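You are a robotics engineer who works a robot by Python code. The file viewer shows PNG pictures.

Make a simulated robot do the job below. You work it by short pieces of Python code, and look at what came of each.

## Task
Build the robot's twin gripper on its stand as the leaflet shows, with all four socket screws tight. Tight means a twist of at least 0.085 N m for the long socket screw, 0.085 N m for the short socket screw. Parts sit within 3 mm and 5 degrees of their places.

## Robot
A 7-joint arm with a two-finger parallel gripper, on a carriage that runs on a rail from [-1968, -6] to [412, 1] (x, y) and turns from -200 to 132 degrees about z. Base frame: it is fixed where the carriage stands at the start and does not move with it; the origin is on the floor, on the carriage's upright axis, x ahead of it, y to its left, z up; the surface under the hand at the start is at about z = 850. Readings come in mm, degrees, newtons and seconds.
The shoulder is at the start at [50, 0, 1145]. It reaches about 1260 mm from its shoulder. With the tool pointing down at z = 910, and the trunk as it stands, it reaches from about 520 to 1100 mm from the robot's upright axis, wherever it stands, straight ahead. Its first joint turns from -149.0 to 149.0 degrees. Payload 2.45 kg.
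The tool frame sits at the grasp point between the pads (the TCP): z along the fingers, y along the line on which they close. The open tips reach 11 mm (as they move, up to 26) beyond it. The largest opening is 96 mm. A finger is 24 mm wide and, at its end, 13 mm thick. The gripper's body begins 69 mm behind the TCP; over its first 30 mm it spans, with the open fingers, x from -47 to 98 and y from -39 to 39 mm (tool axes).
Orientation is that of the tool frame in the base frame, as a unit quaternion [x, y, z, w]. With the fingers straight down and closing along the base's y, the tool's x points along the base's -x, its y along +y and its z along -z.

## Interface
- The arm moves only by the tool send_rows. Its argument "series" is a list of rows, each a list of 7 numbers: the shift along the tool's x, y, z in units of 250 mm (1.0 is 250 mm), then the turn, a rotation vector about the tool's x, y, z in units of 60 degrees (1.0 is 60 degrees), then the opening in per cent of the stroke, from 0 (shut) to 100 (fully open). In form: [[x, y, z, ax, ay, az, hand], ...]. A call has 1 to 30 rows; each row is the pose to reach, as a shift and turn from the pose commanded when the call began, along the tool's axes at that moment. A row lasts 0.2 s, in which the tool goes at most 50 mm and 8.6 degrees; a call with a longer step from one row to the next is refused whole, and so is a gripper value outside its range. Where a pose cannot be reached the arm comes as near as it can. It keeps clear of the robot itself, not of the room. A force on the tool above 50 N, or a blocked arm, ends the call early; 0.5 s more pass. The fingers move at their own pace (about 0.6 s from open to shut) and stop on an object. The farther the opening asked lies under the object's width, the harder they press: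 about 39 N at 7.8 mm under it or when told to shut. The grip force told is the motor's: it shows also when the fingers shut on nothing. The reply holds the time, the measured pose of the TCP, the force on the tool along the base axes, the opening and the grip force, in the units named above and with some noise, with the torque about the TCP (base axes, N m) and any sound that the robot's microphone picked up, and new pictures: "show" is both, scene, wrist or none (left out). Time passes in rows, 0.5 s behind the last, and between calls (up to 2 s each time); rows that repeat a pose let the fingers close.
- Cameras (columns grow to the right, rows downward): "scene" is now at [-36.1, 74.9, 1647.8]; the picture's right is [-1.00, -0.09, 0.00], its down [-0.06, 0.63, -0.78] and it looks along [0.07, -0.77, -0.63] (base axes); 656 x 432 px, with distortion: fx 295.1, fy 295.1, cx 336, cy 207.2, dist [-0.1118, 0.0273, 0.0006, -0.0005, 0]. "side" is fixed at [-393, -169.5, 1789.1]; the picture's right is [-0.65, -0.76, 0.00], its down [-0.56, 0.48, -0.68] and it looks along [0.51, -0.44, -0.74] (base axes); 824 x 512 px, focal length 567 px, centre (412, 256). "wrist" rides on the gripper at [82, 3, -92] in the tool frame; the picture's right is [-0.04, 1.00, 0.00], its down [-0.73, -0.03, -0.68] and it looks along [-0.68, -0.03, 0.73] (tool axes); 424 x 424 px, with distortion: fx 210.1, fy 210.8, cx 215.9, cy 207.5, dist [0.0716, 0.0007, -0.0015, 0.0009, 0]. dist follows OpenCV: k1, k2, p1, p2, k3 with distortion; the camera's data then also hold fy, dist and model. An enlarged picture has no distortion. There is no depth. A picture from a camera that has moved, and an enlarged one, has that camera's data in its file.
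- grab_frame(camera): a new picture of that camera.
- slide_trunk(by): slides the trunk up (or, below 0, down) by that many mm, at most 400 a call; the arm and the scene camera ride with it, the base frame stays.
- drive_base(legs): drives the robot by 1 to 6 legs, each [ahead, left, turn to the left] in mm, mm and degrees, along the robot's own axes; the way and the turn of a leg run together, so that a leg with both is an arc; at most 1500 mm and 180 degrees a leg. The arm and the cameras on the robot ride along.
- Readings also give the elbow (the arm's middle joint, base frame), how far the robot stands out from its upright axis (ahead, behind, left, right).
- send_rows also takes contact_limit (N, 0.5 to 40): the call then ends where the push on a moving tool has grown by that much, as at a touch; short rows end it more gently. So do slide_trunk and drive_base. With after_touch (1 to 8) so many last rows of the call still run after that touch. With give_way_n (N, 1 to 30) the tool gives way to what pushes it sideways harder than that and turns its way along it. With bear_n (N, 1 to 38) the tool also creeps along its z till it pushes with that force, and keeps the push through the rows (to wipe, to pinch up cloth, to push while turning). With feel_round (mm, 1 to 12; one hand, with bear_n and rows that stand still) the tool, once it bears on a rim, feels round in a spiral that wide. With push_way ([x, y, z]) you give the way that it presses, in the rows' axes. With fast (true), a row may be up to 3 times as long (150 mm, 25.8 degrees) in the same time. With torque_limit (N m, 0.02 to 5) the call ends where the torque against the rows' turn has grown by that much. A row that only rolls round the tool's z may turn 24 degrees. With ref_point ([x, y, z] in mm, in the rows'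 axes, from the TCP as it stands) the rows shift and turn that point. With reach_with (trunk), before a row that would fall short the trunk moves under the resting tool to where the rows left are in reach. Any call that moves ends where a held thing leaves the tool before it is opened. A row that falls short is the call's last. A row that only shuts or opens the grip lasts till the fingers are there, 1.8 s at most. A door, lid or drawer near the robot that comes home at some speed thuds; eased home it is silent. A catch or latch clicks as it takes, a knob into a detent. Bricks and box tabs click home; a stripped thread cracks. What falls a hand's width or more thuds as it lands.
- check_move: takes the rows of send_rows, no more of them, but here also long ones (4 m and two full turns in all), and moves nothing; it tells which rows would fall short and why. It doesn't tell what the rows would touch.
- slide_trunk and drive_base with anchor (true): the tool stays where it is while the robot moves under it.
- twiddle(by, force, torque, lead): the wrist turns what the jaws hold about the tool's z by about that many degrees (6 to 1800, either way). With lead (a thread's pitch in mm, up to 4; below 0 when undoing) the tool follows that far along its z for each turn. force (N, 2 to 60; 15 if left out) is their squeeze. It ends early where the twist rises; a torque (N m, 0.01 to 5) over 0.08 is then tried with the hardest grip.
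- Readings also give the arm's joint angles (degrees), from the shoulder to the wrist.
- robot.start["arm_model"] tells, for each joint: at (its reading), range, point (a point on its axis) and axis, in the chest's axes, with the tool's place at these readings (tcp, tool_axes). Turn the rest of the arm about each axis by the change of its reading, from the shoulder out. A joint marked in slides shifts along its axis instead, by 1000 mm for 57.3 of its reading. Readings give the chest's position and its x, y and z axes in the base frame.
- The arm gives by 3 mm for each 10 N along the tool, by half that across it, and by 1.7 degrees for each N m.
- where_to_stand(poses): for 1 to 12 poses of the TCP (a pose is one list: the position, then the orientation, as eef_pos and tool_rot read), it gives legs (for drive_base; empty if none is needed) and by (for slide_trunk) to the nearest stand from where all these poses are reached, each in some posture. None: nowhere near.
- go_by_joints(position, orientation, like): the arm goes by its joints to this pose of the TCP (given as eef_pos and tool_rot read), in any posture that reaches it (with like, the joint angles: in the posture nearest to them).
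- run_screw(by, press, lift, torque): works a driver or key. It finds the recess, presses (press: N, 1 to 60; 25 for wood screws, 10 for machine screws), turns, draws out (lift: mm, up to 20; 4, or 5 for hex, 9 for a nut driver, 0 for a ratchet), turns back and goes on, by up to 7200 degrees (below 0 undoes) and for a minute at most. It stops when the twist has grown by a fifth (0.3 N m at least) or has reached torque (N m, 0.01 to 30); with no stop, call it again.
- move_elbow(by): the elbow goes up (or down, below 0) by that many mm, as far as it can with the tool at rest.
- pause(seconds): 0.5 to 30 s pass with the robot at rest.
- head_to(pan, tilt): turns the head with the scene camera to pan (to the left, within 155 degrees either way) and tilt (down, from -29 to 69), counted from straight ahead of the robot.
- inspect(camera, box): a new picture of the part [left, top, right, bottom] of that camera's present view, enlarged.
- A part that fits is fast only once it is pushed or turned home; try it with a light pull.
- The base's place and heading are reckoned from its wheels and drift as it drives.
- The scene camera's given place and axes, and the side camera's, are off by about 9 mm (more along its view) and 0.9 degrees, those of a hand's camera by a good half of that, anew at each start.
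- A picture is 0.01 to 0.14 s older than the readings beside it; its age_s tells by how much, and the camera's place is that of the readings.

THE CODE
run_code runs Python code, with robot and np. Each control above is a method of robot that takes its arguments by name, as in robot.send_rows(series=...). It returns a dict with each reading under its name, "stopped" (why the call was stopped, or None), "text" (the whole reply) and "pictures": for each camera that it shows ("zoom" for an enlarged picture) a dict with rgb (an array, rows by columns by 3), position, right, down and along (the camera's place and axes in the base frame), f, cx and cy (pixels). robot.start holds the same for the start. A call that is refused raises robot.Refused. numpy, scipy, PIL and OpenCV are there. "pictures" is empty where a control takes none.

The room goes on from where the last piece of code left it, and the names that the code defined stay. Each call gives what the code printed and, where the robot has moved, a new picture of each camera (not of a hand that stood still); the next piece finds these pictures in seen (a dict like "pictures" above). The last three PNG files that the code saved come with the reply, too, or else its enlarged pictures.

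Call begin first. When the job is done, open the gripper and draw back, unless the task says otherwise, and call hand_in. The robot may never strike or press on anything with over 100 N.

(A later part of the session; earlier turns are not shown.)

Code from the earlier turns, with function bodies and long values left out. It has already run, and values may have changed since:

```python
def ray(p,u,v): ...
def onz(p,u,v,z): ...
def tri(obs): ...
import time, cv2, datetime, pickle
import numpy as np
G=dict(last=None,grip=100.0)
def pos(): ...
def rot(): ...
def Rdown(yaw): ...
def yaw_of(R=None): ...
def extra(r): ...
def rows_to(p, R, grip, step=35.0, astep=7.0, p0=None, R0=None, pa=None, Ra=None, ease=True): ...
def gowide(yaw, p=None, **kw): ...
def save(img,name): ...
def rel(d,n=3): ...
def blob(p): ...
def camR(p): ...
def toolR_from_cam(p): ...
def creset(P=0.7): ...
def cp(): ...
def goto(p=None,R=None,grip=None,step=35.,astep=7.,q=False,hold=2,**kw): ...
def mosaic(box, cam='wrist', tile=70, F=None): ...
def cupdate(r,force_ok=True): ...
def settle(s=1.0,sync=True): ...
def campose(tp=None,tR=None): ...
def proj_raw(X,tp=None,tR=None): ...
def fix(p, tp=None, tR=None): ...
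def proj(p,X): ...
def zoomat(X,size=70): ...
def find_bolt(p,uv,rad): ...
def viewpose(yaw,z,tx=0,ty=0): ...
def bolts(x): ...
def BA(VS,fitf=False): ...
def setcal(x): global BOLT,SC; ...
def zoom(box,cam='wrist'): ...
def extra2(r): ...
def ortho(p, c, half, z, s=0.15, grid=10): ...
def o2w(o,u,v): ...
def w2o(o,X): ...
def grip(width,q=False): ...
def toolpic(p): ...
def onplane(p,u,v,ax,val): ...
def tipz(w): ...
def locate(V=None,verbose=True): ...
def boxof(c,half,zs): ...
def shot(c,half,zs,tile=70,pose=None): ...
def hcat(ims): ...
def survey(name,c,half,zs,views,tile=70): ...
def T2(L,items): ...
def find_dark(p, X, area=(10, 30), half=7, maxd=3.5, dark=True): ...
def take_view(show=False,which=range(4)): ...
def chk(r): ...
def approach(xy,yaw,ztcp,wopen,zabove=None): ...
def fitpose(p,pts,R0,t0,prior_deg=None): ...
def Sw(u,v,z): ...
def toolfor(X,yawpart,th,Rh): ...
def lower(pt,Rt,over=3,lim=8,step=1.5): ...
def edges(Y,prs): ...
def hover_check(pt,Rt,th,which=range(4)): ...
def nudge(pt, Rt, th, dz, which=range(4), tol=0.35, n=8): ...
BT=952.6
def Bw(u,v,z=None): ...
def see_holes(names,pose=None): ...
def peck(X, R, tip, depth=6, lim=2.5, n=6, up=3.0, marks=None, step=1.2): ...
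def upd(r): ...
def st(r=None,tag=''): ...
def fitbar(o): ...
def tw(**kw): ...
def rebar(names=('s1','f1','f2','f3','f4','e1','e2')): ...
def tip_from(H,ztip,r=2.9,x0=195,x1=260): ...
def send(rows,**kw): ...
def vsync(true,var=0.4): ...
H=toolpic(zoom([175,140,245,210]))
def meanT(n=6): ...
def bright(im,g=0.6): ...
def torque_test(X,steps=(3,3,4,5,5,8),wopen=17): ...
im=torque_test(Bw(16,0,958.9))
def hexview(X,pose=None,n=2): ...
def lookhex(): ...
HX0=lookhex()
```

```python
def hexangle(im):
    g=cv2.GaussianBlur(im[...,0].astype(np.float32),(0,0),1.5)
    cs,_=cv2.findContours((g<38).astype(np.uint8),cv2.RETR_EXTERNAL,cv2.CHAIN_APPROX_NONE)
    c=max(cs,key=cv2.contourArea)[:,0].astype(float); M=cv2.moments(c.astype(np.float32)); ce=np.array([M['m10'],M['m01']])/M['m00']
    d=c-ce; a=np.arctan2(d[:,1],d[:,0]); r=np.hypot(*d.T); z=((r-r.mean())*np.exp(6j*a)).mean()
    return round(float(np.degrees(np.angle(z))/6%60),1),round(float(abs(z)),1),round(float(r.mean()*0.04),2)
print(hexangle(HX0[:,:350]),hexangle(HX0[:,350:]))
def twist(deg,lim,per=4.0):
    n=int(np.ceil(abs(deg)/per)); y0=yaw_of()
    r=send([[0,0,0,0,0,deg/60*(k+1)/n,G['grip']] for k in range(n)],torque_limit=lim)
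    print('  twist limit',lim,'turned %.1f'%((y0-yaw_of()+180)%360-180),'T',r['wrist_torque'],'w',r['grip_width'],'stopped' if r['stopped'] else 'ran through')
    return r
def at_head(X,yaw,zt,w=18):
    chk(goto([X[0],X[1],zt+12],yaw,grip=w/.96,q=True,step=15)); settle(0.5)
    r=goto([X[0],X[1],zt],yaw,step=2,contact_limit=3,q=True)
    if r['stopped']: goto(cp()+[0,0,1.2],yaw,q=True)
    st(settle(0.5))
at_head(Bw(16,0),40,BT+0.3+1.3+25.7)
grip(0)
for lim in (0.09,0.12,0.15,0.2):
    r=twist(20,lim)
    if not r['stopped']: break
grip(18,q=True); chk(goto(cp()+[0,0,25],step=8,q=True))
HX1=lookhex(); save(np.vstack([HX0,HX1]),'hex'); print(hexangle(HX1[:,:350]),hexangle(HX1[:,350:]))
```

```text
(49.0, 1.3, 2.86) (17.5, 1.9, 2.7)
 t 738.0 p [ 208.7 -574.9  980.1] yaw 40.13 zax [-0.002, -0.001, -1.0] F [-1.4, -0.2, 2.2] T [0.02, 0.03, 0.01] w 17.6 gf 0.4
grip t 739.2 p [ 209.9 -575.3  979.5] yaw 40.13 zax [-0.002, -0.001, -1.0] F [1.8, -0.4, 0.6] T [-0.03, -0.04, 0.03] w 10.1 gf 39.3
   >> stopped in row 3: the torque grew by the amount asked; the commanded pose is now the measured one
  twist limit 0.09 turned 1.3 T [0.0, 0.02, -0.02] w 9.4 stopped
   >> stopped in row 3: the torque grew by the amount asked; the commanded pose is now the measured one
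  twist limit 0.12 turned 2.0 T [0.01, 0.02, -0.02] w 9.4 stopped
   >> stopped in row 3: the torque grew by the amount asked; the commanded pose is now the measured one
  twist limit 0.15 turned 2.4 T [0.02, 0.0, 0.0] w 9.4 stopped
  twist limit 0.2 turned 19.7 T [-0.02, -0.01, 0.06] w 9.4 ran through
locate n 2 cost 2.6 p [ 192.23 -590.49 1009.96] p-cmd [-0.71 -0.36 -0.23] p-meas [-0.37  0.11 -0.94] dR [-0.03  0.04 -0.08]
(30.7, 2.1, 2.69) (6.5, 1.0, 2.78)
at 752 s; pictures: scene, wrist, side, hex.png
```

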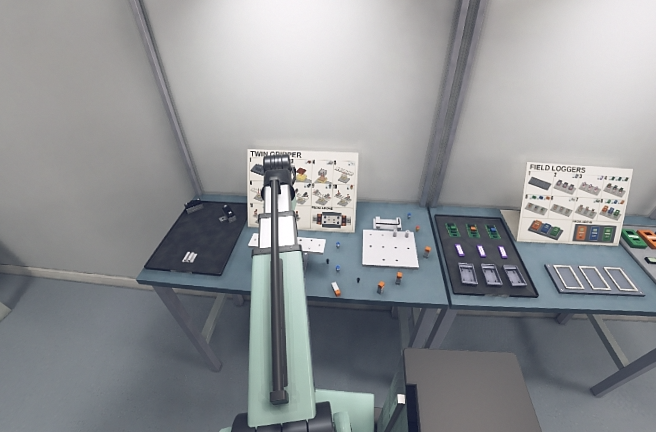

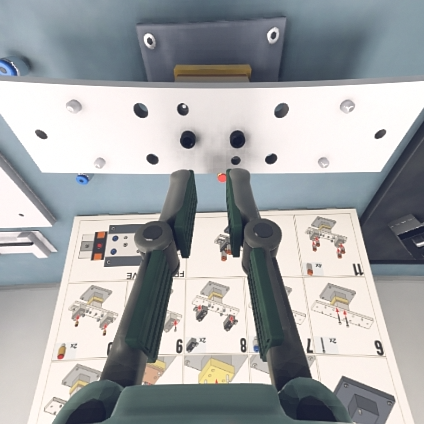

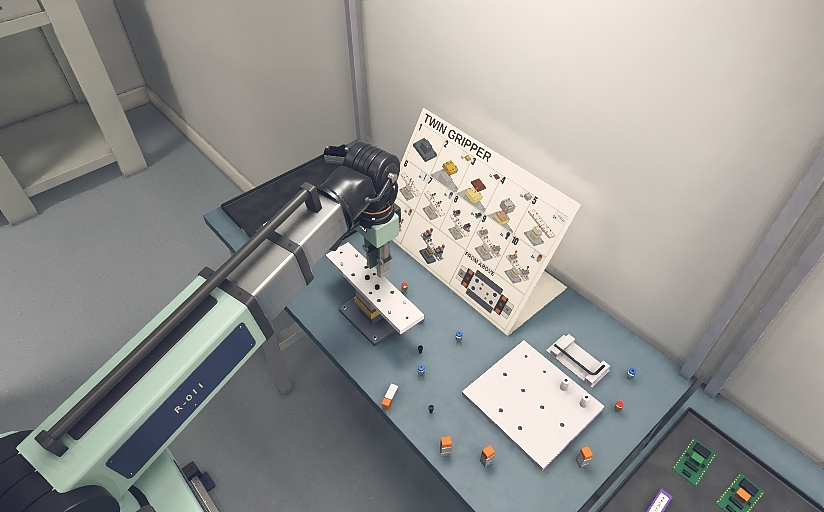

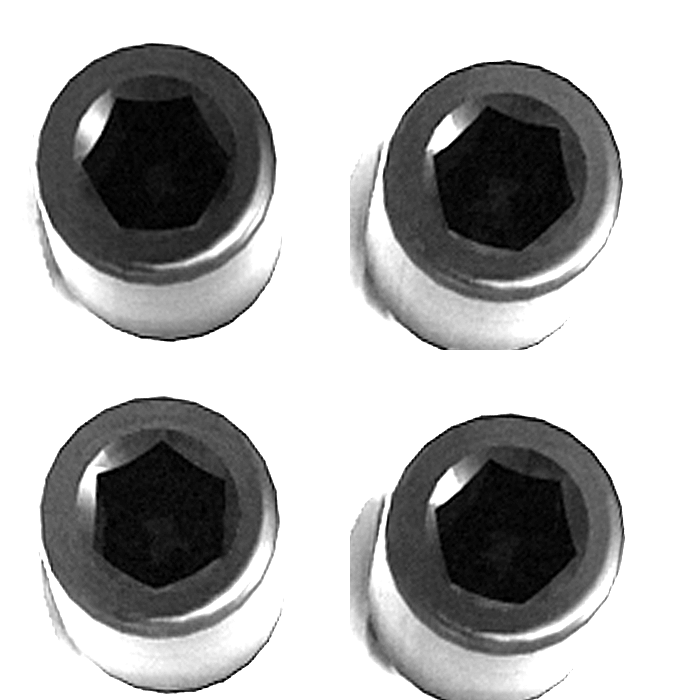

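```python
print('free air'); twist(16,0.06); twist(-16,0.06)
for u in (16,-16):
    print('screw',u)
    at_head(Bw(u,0),40,BT+0.3+1.5+25.7)
    grip(0,q=True)
    for lim in (0.085,0.11,0.14):
        r=twist(10,lim,per=0.5)
        if not r['stopped']: break
    grip(18,q=True); chk(goto(cp()+[0,0,25],step=8,q=True))
HX2=lookhex(); save(np.vstack([HX1,HX2]),'hex')
```

```text
free air
  twist limit 0.06 turned 16.1 T [0.01, 0.02, -0.06] w 18.6 ran through
  twist limit 0.06 turned -15.6 T [0.0, 0.0, 0.0] w 18.6 ran through
screw 16
 t 759.8 p [ 209.2 -574.6  981.3] yaw 39.77 zax [0.0, 0.0, -1.0] F [-0.3, -0.4, -0.9] T [0.0, 0.02, -0.03] w 18.6 gf 0.1
  twist limit 0.085 turned 9.5 T [-0.02, 0.02, 0.07] w 9.0 ran through
screw -16
 t 773.5 p [ 178. -575.  981.] yaw 39.77 zax [-0.001, -0.003, -1.0] F [0.3, 0.6, 0.0] T [-0.02, 0.0, 0.01] w 17.6 gf 0.0
  twist limit 0.085 turned 9.7 T [0.0, -0.02, 0.07] w 8.8 ran through
locate n 2 cost 4.2 p [ 193.74 -589.6  1010.74] p-cmd [0.74 0.47 0.61] p-meas [ 0.74  1.   -0.36] dR [ 0.11  0.06 -0.13]
at 789 s; pictures: scene, wrist, side, hex.png
```

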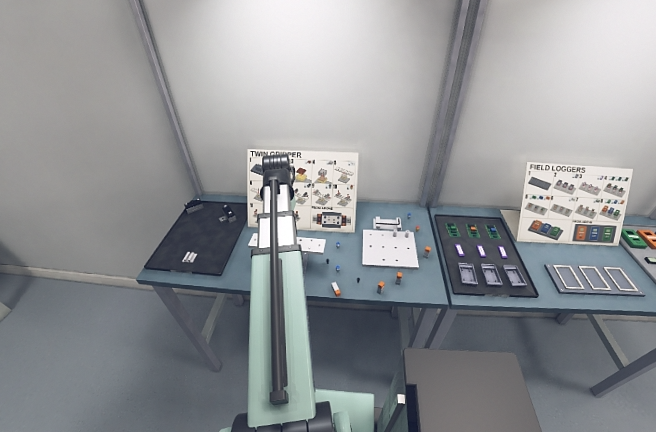

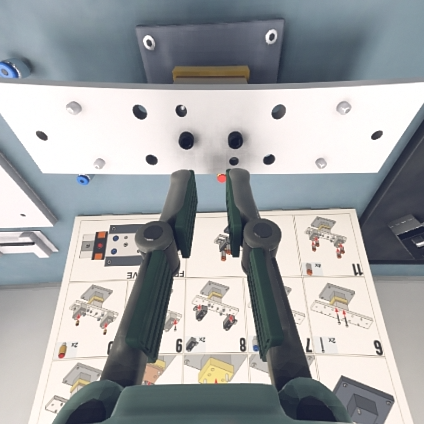

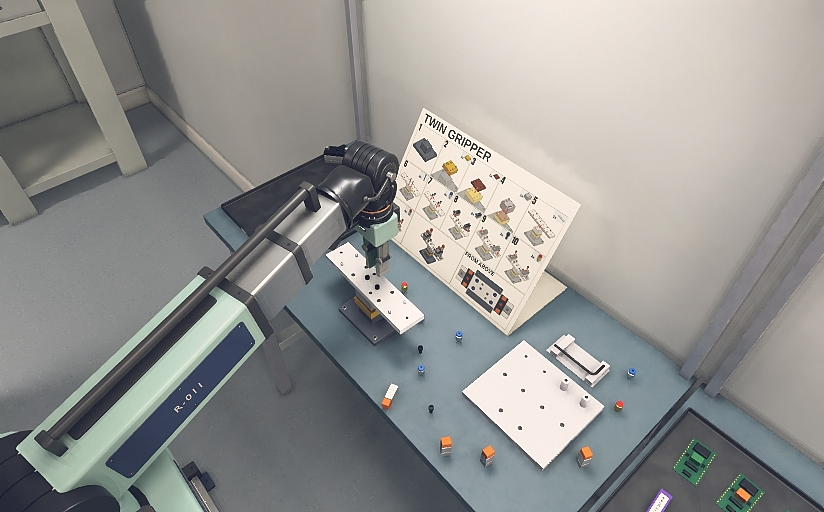

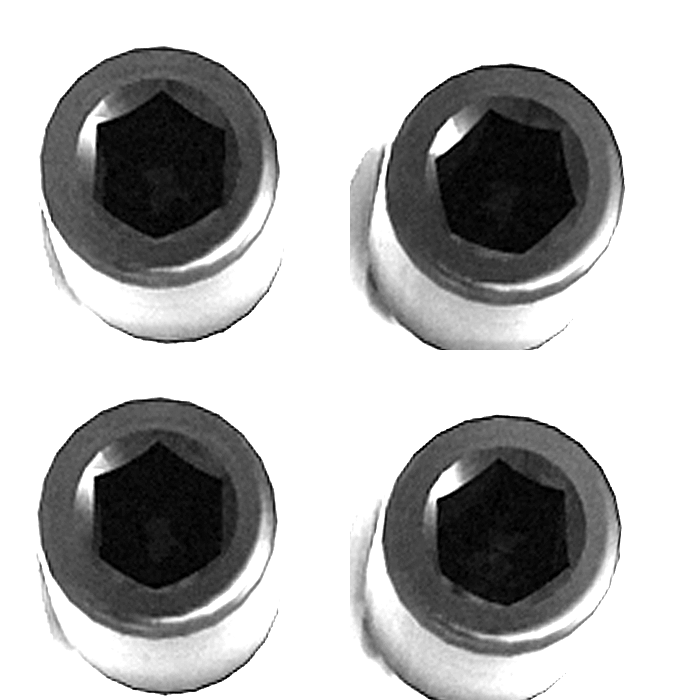

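```python
HXs=[HX2]
for k in range(2):
    for u in (16,-16):
        print('screw',u)
        at_head(Bw(u,0),20,BT+0.3+1.2+25.7)
        grip(0,q=True)
        r=twist(40 if u<0 else 25,0.26,per=4)
        grip(18,q=True); chk(goto(cp()+[0,0,25],step=8,q=True))
    HXs.append(lookhex())
save(np.vstack(HXs),'hex')
```

```text
screw 16
 t 795.4 p [ 209.2 -574.3  980.3] yaw 19.92 zax [-0.0, 0.002, -1.0] F [-0.3, -0.2, 0.3] T [-0.02, 0.05, -0.02] w 17.6 gf 0.1
  twist limit 0.26 turned 24.3 T [-0.01, 0.02, 0.12] w 8.9 ran through
screw -16
 t 807.9 p [ 176.3 -574.3  980.2] yaw 20.28 zax [0.002, 0.0, -1.0] F [0.3, -0.1, 0.6] T [0.01, 0.01, -0.02] w 18.0 gf 0.1
  twist limit 0.26 turned 39.6 T [0.01, 0.03, 0.12] w 9.5 ran through
locate n 2 cost 3.9 p [ 194.46 -589.48 1009.31] p-cmd [ 1.33  0.53 -0.62] p-meas [ 0.26  0.52 -0.09] dR [-0.02 -0.07 -0.04]
screw 16
 t 826.7 p [ 209.1 -573.6  980.5] yaw 20.15 zax [0.002, 0.002, -1.0] F [-0.3, -0.2, -1.0] T [0.0, 0.01, -0.01] w 18.4 gf 0.0
  twist limit 0.26 turned 24.3 T [-0.02, 0.0, 0.15] w 8.7 ran through
screw -16
 t 838.3 p [ 176.2 -573.1  980.7] yaw 19.92 zax [0.005, -0.003, -1.0] F [0.8, -0.6, 1.3] T [0.02, 0.05, -0.03] w 17.7 gf 0.0
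  twist limit 0.26 turned 39.5 T [0.0, 0.0, 0.11] w 8.6 ran through
locate n 2 cost 2.3 p [ 192.14 -588.8  1010.03] p-cmd [-0.76  1.1  -0.04] p-meas [ 0.14  0.2  -0.67] dR [-0.01 -0.   -0.05]
at 851 s; pictures: scene, wrist, side, hex.png
```

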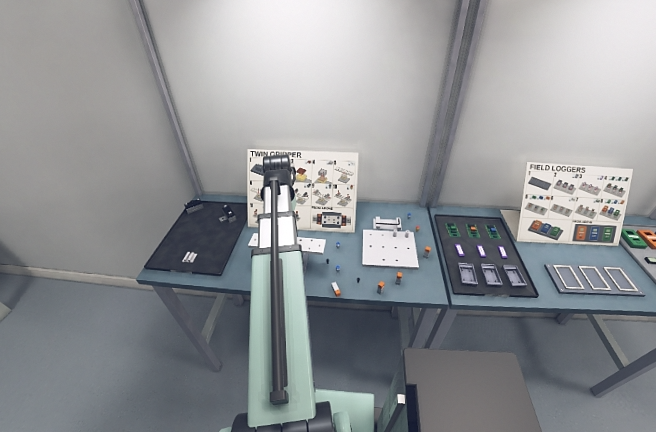

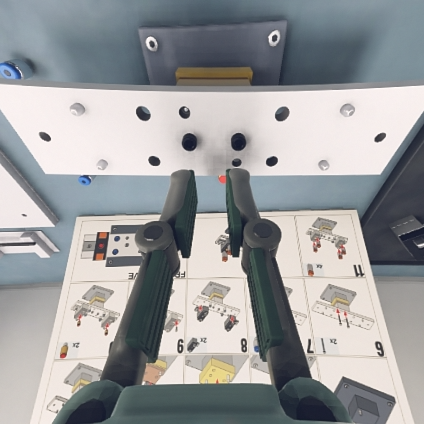

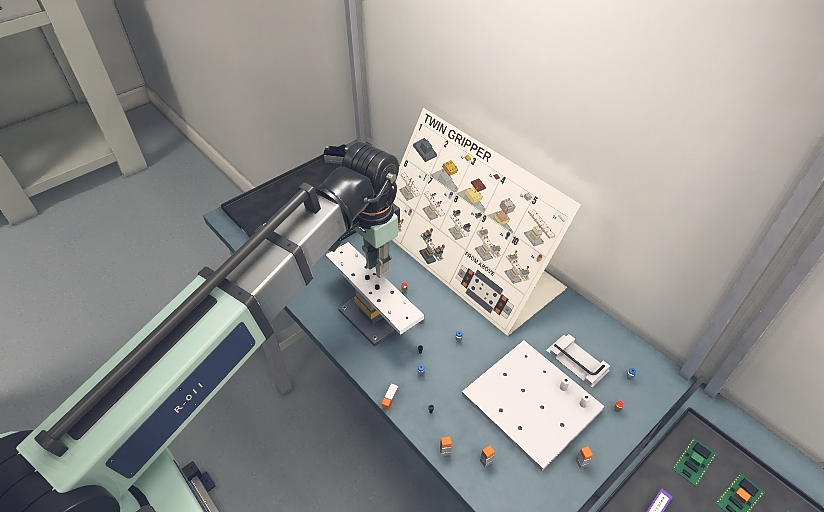

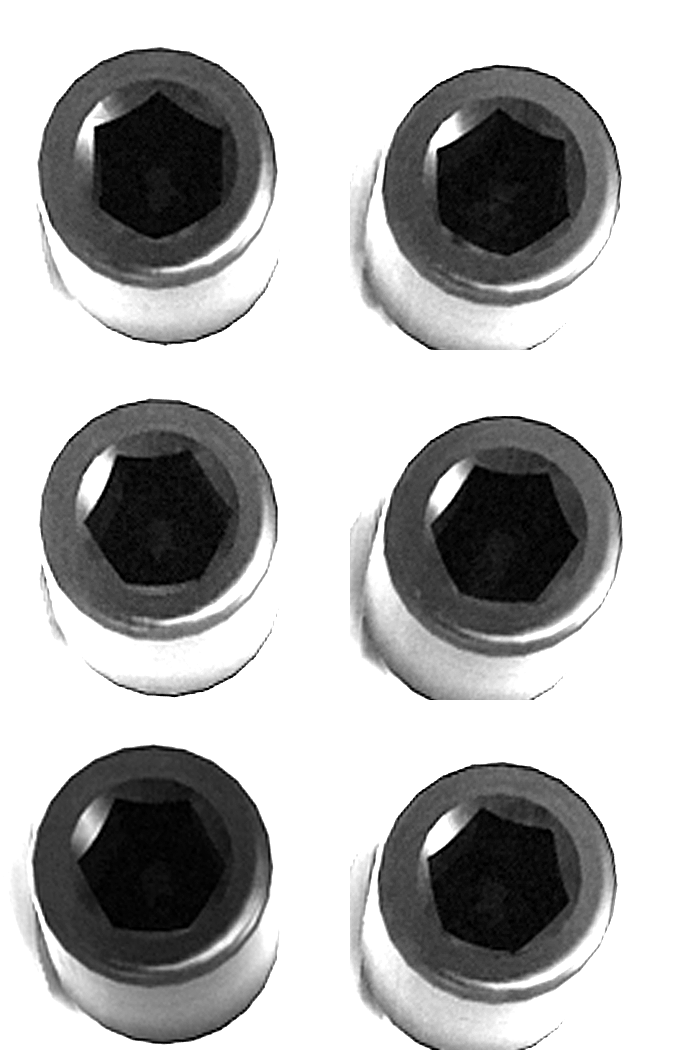

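```python
def series(n=8):
    T=[upd(robot.pause(seconds=0.5))['wrist_torque'][2] for i in range(n)]; print('   held Tz',T,'mean %.3f'%np.mean(T)); return np.mean(T)
for u in (-16,16):
    print('screw',u)
    at_head(Bw(u,0),30,BT+0.3+0.9+25.7)
    grip(0,q=True)
    for k in range(3):
        r=twist(20,0.3,per=4); series()
    grip(18,q=True); chk(goto(cp()+[0,0,25],step=8,q=True))
HXs.append(lookhex()); save(np.vstack(HXs[-2:]),'hex')
```

```text
screw -16
 t 857.0 p [ 178.1 -575.8  980. ] yaw 29.91 zax [0.003, 0.003, -1.0] F [-0.7, 0.0, 0.4] T [-0.01, 0.05, 0.01] w 17.6 gf 0.1
  twist limit 0.3 turned 20.1 T [0.1, 0.04, 0.12] w 9.8 ran through
   held Tz [0.09, 0.11, 0.06, 0.09, 0.07, 0.07, 0.02, 0.07] mean 0.073
  twist limit 0.3 turned 20.0 T [-0.03, -0.02, 0.07] w 9.9 ran through
   held Tz [0.04, 0.04, 0.06, 0.04, 0.07, 0.02, 0.01, 0.02] mean 0.037
  twist limit 0.3 turned 19.9 T [-0.01, -0.05, -0.02] w 8.8 ran through
   held Tz [-0.03, -0.03, -0.04, 0.0, 0.0, -0.02, -0.03, -0.02] mean -0.021
screw 16
   >> stopped in row 10: contact
STOP t 885.1 p [ 210.2 -574.8  980.2] yaw 30.13 zax [-0.005, -0.003, -1.0] F [0.0, 0.2, 0.3] T [0.01, -0.04, -0.01] w 18.0 gf 0.0
 t 886.3 p [ 210.6 -575.   980.9] yaw 30.13 zax [-0.005, -0.003, -1.0] F [0.3, -0.9, 0.9] T [0.01, 0.0, -0.02] w 18.0 gf 0.0
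  twist limit 0.3 turned 20.1 T [-0.01, -0.03, -0.01] w 9.3 ran through
   held Tz [-0.02, -0.03, 0.0, -0.03, -0.01, -0.02, -0.04, -0.07] mean -0.028
  twist limit 0.3 turned 19.7 T [-0.05, 0.0, 0.12] w 8.9 ran through
   held Tz [0.05, 0.09, 0.08, 0.08, 0.05, 0.05, 0.08, 0.07] mean 0.069
  twist limit 0.3 turned 19.2 T [-0.05, 0.0, 0.16] w 9.5 ran through
   held Tz [0.1, 0.09, 0.02, 0.07, 0.1, 0.06, 0.01, 0.1] mean 0.069
locate n 2 cost 3.5 p [ 192.34 -589.36 1009.4 ] p-cmd [-0.74  0.57 -0.39] p-meas [-0.96  0.34  0.6 ] dR [0.06 0.09 0.02]
at 914 s; pictures: scene, wrist, side, hex.png
```

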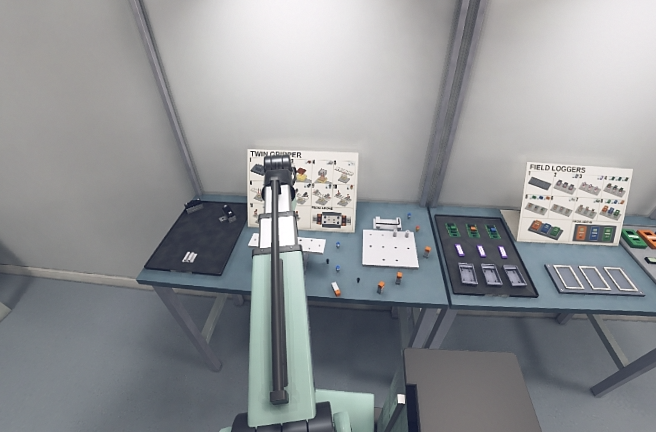

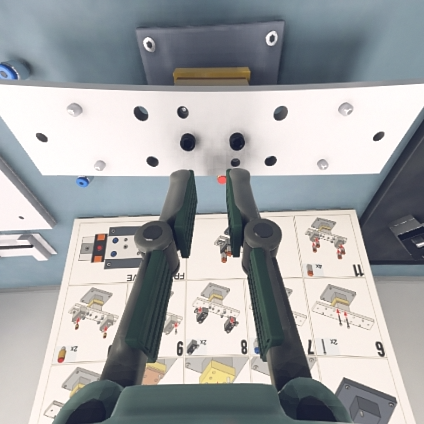

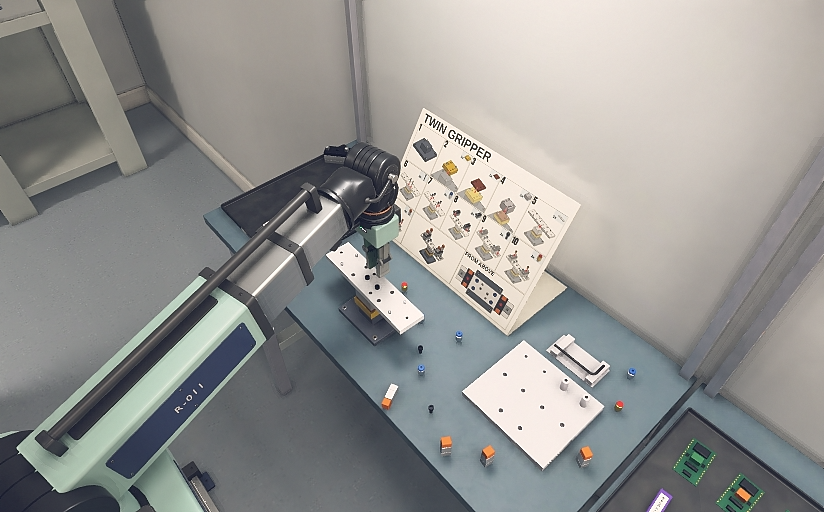

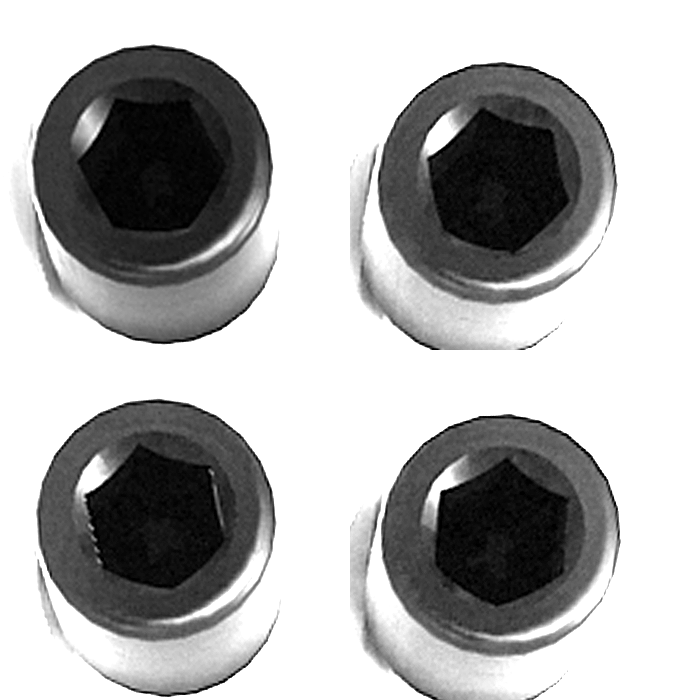

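```python
def static_tighten(goal=0.14,step=3,nmax=12,n=6):
    tot=0
    for k in range(nmax):
        r=send([[0,0,0,0,0,step/60*j/3,G['grip']] for j in(1,2,3)]+[[0,0,0,0,0,step/60,G['grip']]]); tot+=step
        upd(robot.pause(seconds=1.0))
        T=[upd(robot.pause(seconds=0.5))['wrist_torque'][2] for i in range(n)]
        r=G['last']; print('  turned',tot,'Tz %.3f'%np.mean(T),'w',r['grip_width'],'F',r['mean force'],'yaw %.1f'%yaw_of())
        if np.mean(T)>=goal or r['grip_width']>9.6: break
    return np.mean(T)
for u,yaw in ((16,42),(-16,24.6)):
    print('screw',u)
    at_head(Bw(u,0),yaw,BT+0.3+1.5+25.7)
    grip(0)
    static_tighten(step=2,nmax=8)
    grip(18,q=True); chk(goto(cp()+[0,0,25],step=8,q=True))
HXs.append(lookhex()); save(np.vstack(HXs[-2:]),'hex')
```

```text
screw 16
 t 919.5 p [ 208.4 -574.3  980.6] yaw 42.05 zax [-0.001, 0.002, -1.0] F [0.0, 0.1, -0.4] T [0.01, -0.03, 0.03] w 18.3 gf 0.0
grip t 921.0 p [ 210.9 -574.8  980.2] yaw 42.09 zax [0.0, 0.0, -1.0] F [2.1, -1.6, 0.7] T [0.01, -0.03, 0.0] w 8.8 gf 39.0
  turned 2 Tz 0.082 w 8.8 F [2.54, -1.94, 0.32] yaw 40.1
  turned 4 Tz 0.065 w 8.8 F [2.47, -2.57, 2.81] yaw 38.1
  turned 6 Tz 0.075 w 8.8 F [2.71, 0.19, 2.51] yaw 36.2
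  turned 8 Tz 0.073 w 8.8 F [2.68, -2.09, 0.2] yaw 34.3
  turned 10 Tz 0.093 w 8.8 F [0.41, -0.16, 0.0] yaw 32.3
  turned 12 Tz 0.100 w 8.8 F [2.12, -1.97, 0.52] yaw 30.1
  turned 14 Tz 0.062 w 8.8 F [0.51, -2.37, 0.26] yaw 28.1
  turned 16 Tz 0.077 w 8.8 F [-0.09, -2.78, 0.32] yaw 26.1
screw -16
 t 969.4 p [ 177.4 -575.1  980.3] yaw 24.71 zax [0.001, 0.006, -1.0] F [0.7, 0.8, -0.3] T [-0.01, 0.06, 0.0] w 17.8 gf 0.2
grip t 970.9 p [ 177.4 -575.3  980.6] yaw 24.71 zax [0.001, 0.006, -1.0] F [1.1, -2.1, 0.9] T [-0.01, -0.03, 0.0] w 9.0 gf 39.5
  turned 2 Tz 0.067 w 9.0 F [0.09, -2.36, 0.72] yaw 22.6
  turned 4 Tz 0.058 w 9.0 F [1.91, -2.59, 0.0] yaw 20.6
  turned 6 Tz 0.070 w 9.0 F [0.76, -0.48, 0.32] yaw 18.5
  turned 8 Tz 0.063 w 9.0 F [0.16, -2.83, 0.18] yaw 16.9
  turned 10 Tz 0.077 w 9.0 F [0.26, -2.79, -0.15] yaw 14.7
  turned 12 Tz 0.075 w 9.0 F [2.6, -1.21, 2.57] yaw 12.6
  turned 14 Tz 0.068 w 9.0 F [0.59, -2.65, 0.41] yaw 10.8
  turned 16 Tz 0.068 w 9.0 F [-0.16, -0.77, 0.19] yaw 8.7
locate n 2 cost 1.5 p [ 191.87 -589.46 1009.32] p-cmd [-0.87  0.5  -0.65] p-meas [ 0.97  0.14 -0.38] dR [ 0.03  0.06 -0.  ]
at 1018 s; pictures: scene, wrist, side, hex.png
```

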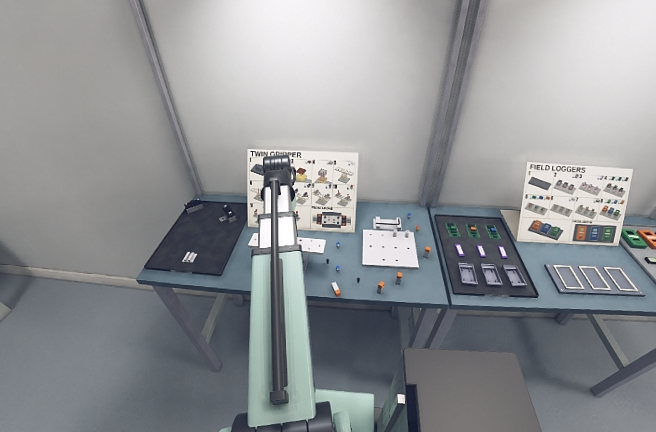

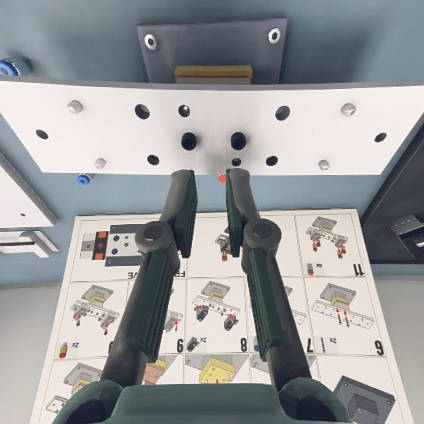

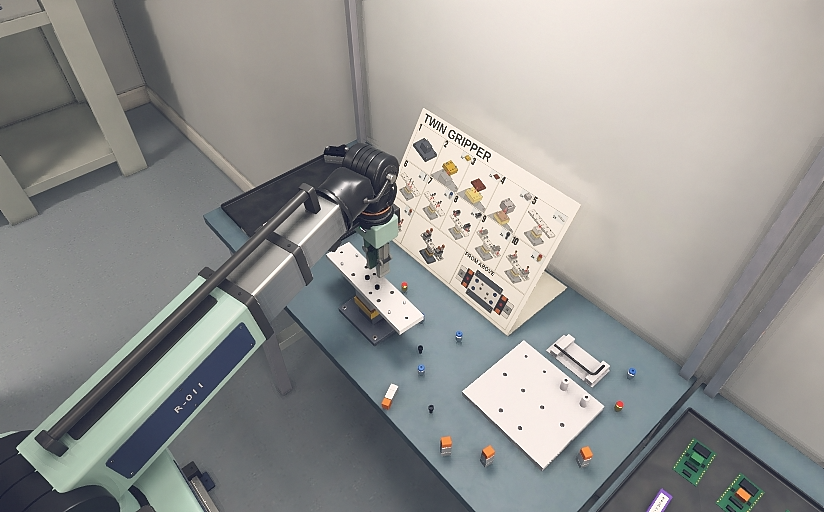

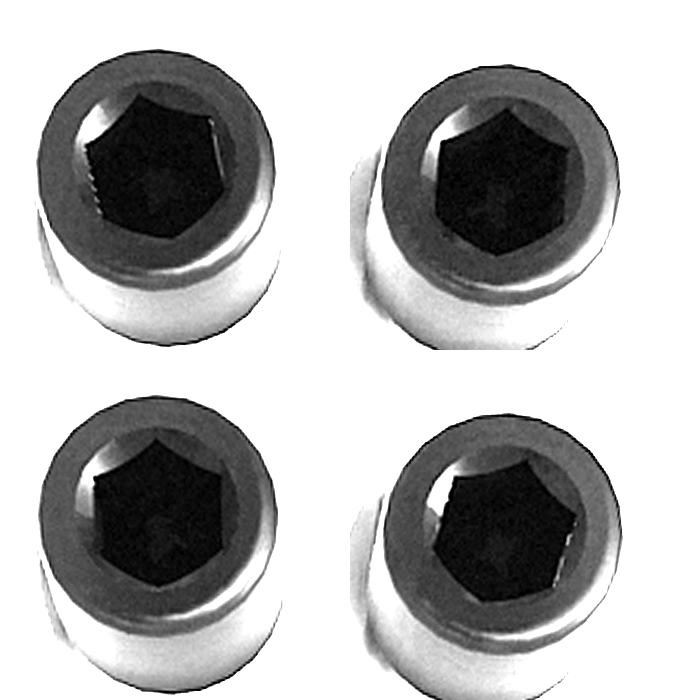

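```python
def static_tighten(goal=0.14,step=6,nmax=12,n=6,per=0.75,wmax=9.5):
    tot=0; out=[]
    for k in range(nmax):
        m=int(np.ceil(step/per))
        r=send([[0,0,0,0,0,step/60*(j+1)/m,G['grip']] for j in range(m)]+[[0,0,0,0,0,step/60,G['grip']]]); tot+=step
        upd(robot.pause(seconds=0.5))
        T=[upd(robot.pause(seconds=0.5))['wrist_torque'][2] for i in range(n)]
        r=G['last']; print('  turned',tot,'Tz %.3f'%np.mean(T),'w',r['grip_width'],'F',r['mean force'],'yaw %.1f'%yaw_of()); out.append(np.mean(T))
        if np.mean(out[-2:])>=goal or r['grip_width']>wmax: break
    return out
for u,yaw in ((16,30),(-16,10.5)):
    print('screw',u)
    at_head(Bw(u,0),yaw,BT+0.3+1.3+25.7)
    grip(0)
    static_tighten(step=8,nmax=7)
    grip(18,q=True); chk(goto(cp()+[0,0,25],step=8,q=True))
HXs.append(lookhex()); save(np.vstack(HXs[-2:]),'hex')
```

```text
screw 16
 t 1024.4 p [ 208.  -574.7  982.2] yaw 30.02 zax [0.004, -0.001, -1.0] F [0.3, 0.3, 0.8] T [0.01, 0.03, 0.03] w 18.1 gf 0.0
grip t 1025.7 p [ 208.2 -575.1  982.3] yaw 30.02 zax [0.004, -0.001, -1.0] F [1.1, -2.6, 0.4] T [-0.02, -0.05, 0.01] w 8.9 gf 39.0
  turned 8 Tz 0.087 w 8.9 F [0.66, -2.88, 3.08] yaw 22.1
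  turned 16 Tz 0.092 w 9.3 F [0.34, -3.26, 4.89] yaw 14.4
  turned 24 Tz 0.170 w 9.5 F [2.42, -3.09, 5.15] yaw 6.2
  turned 32 Tz 0.120 w 10.1 F [0.19, -3.23, 3.02] yaw -1.7
screw -16
 t 1058.3 p [ 177.6 -573.8  979.5] yaw 10.55 zax [-0.0, 0.004, -1.0] F [-1.3, -0.8, 1.7] T [-0.02, -0.01, 0.01] w 17.4 gf 0.1
grip t 1059.8 p [ 177.6 -574.   979.8] yaw 10.55 zax [-0.0, 0.002, -1.0] F [-0.5, -1.6, 1.7] T [-0.01, -0.04, 0.02] w 9.0 gf 39.0
  turned 8 Tz 0.092 w 9.0 F [-0.1, -0.12, 3.26] yaw 2.6
  turned 16 Tz 0.213 w 9.1 F [-0.32, -0.34, 5.41] yaw -5.0
locate n 2 cost 0.7 p [ 193.8  -589.74 1009.7 ] p-cmd [ 0.59  0.25 -0.26] p-meas [-0.9   0.56  0.1 ] dR [-0.    0.05 -0.03]
at 1081 s; pictures: scene, wrist, side, hex.png
```

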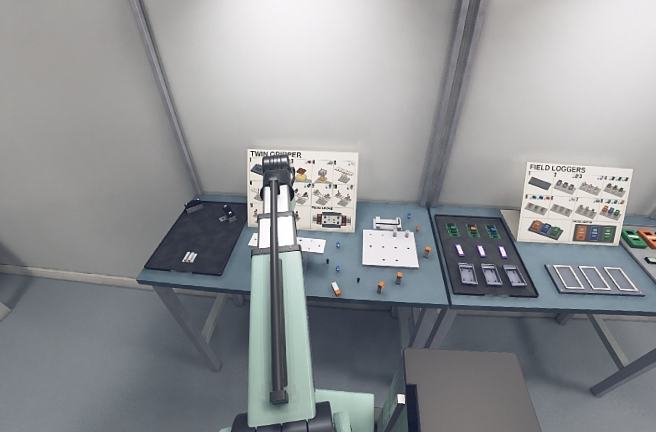

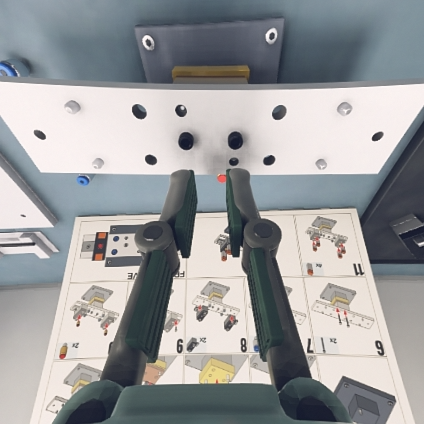

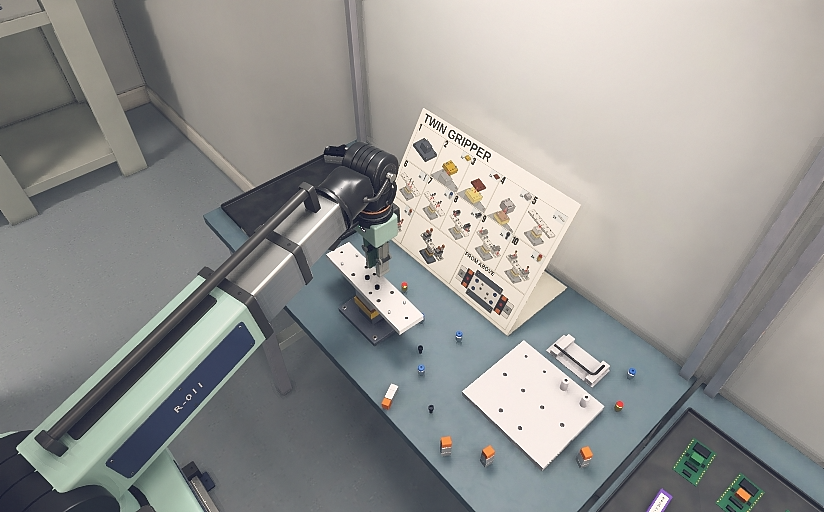

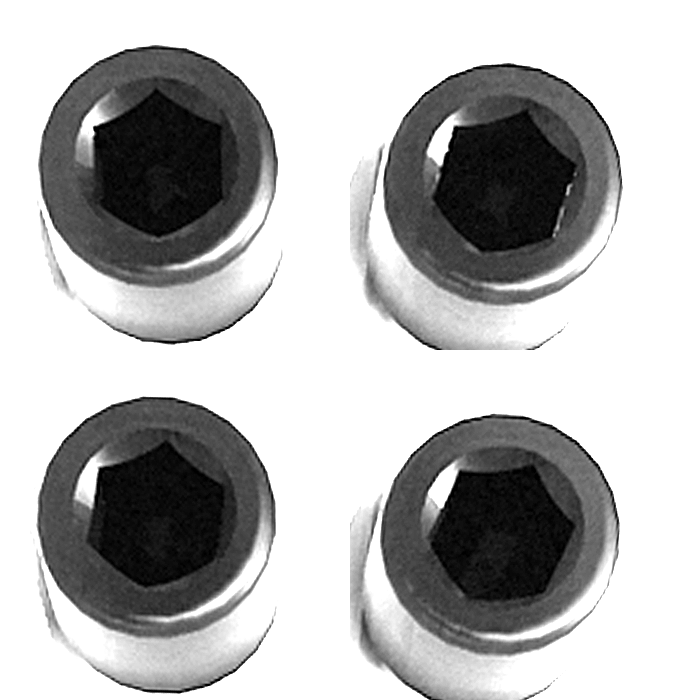

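```python
pose=rebar(('f1','f2','f3','f4','e1','e2'))
grip(96,q=True)
SM=[]
for p_,yaw in (([-40,-620,1010],180),([60,-690,1010],270)):
    if yaw==270: chk(goto([40,-660,1020],225,q=True,hold=0))
    chk(goto(p_,yaw,q=True)); settle()
    m=fix(mosaic([40,10,390,250],tile=106)); SM.append(m)
save(SM[0]['rgb'],'s0'); save(SM[1]['rgb'],'s1'); print(SM[0]['rgb'].shape)
```

```text
locate n 2 cost 0.8 p [ 193.8  -589.74 1009.7 ] p-cmd [ 0.5   0.21 -0.21] p-meas [-0.9   0.56  0.1 ] dR [-0.    0.05 -0.03]
bar c [ 193.33 -574.18] ang -2.37 scale 0.9986
   >> out of reach, approached as far as the arm can: row 8 (row 8: joint 7 at its end (1 is at the shoulder); short by 3.0 mm and 5.0 degrees)
!! off target [ 0.  -3.5 -1.8]
(943, 1387, 3)
at 1092 s; pictures: scene, wrist, side, s0.png, s1.png
```

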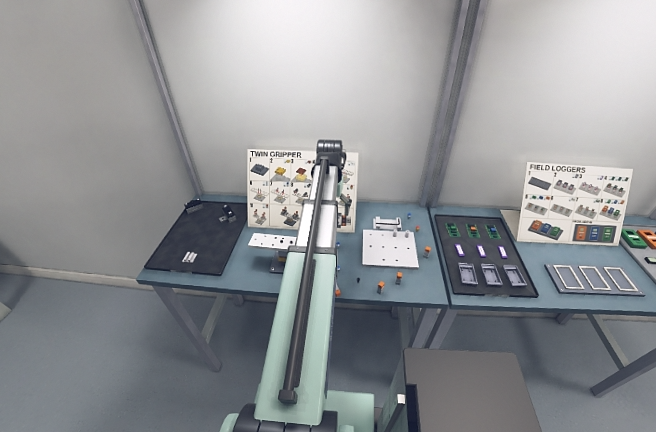

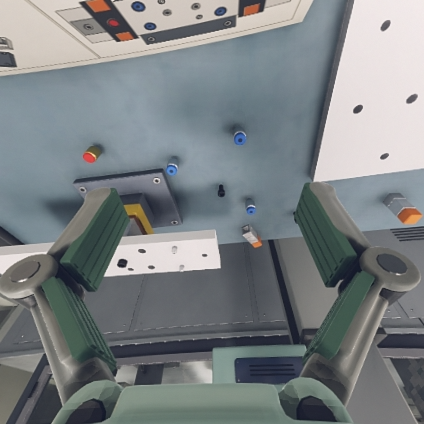

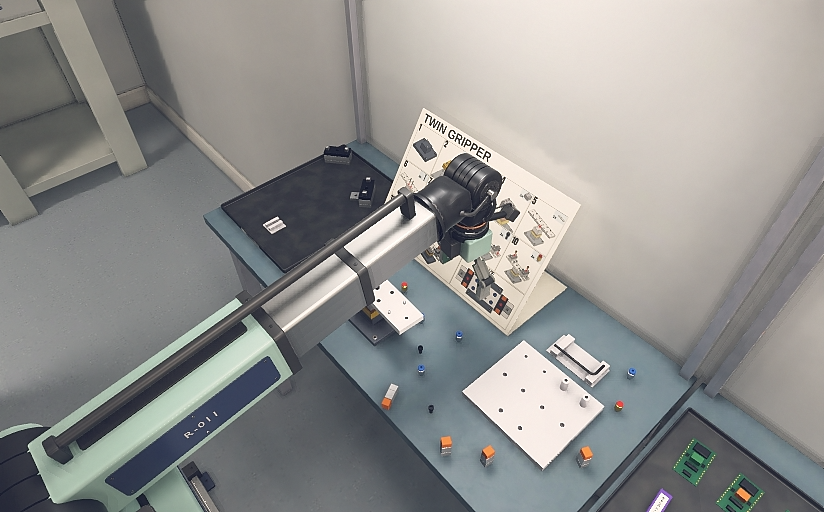

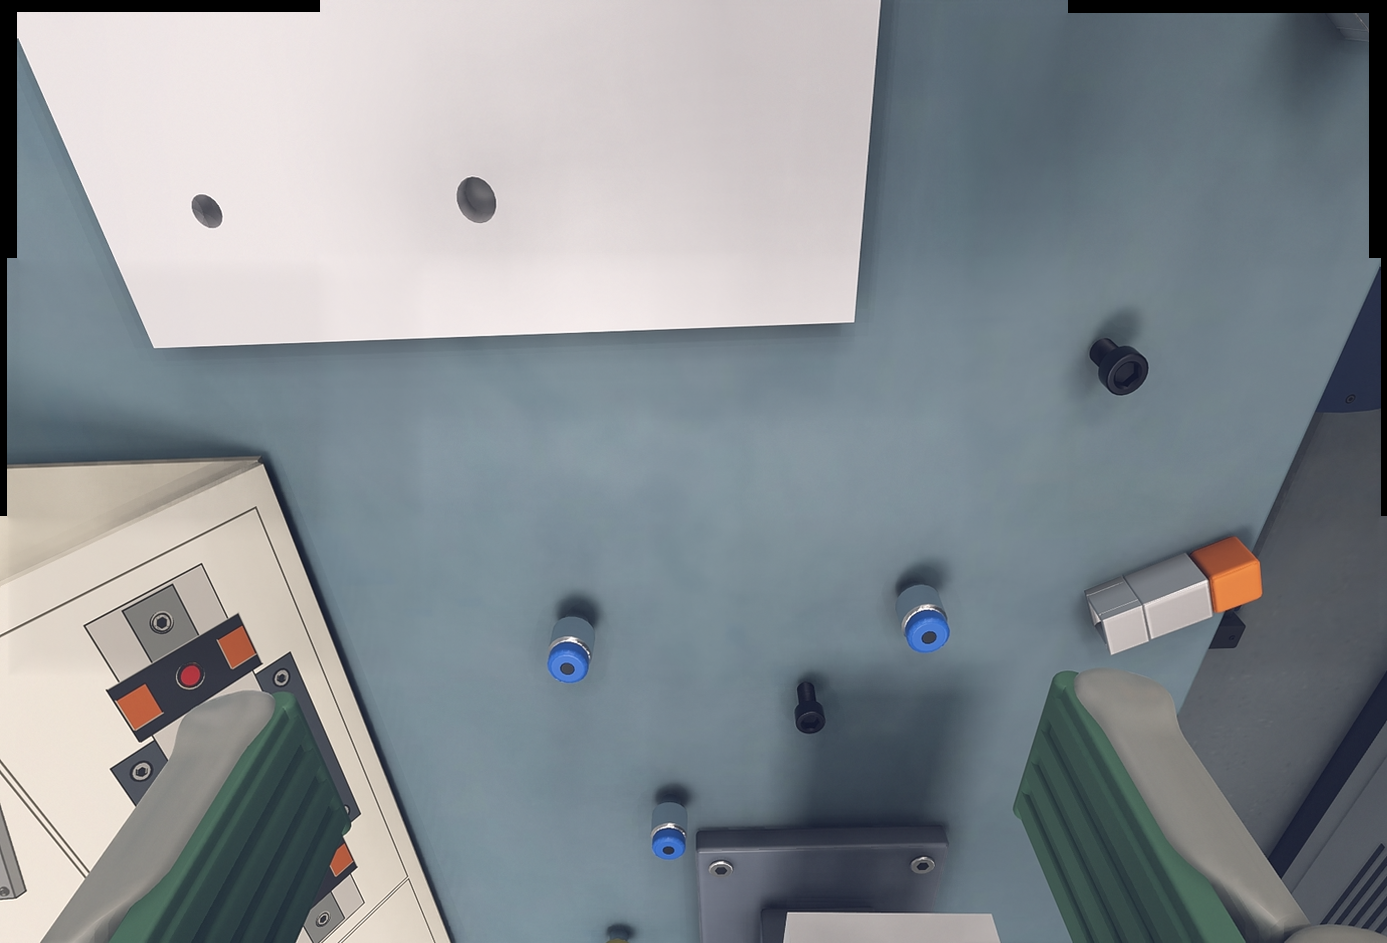

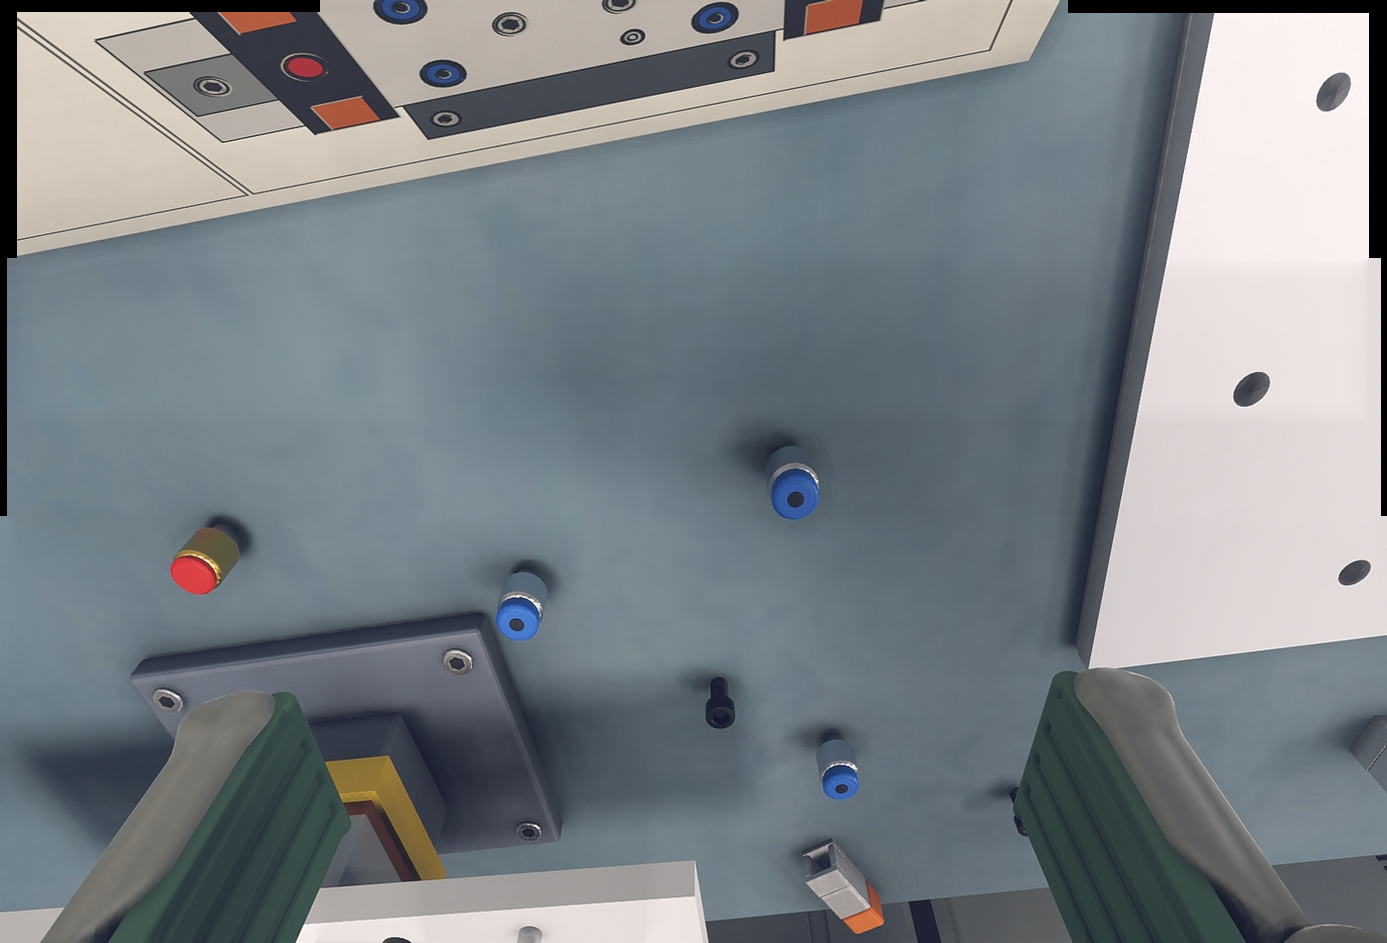

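```python
creset()
SM[1]=fix(SM[1],SM[1]['tp'],SM[1]['tR'])
PT=T2(SM,[('b2',(567,668),(795,499)),('b3',(929,637),(842,789)),('b1',(668,850),(517,625)),('ss1',(810,720),(720,716))])
PT['s1']=onz(SM[1],193,574,876); PT['ss2']=onz(SM[0],1127,373,PT['ss1'][2]); print(PT['s1'],PT['ss2'])
chk(goto([100,-600,1020],180,q=True,hold=0)); chk(goto([193,-520,1000],90,q=True)); settle()
pose=locate(take_view(False,[0,1])); vsync(pose[0])
A=shot(Sw(0,20,0),(45,20),(880,955),pose=pose); save(A['rgb'],'s0')
```

```text
b2 [  34.38 -659.23  875.16] err 0.32
b3 [  25.92 -551.64  875.86] err 0.44
b1 [ 117.29 -633.04  875.72] err 0.40
ss1 [  63.93 -583.25  867.12] err 0.53
[ 201.33 -662.58  876.  ] [ -44.21 -513.1   867.12]
!! off target [ 1.4 -2.8  2.1]
locate n 2 cost 1.0 p [ 192.22 -518.21  998.49] p-cmd [ 0.01  0.2  -0.32] p-meas [ 0.62 -1.01  0.19] dR [-0.01  0.01 -0.03]
at 1100 s; pictures: scene, wrist, side, s0.png
```

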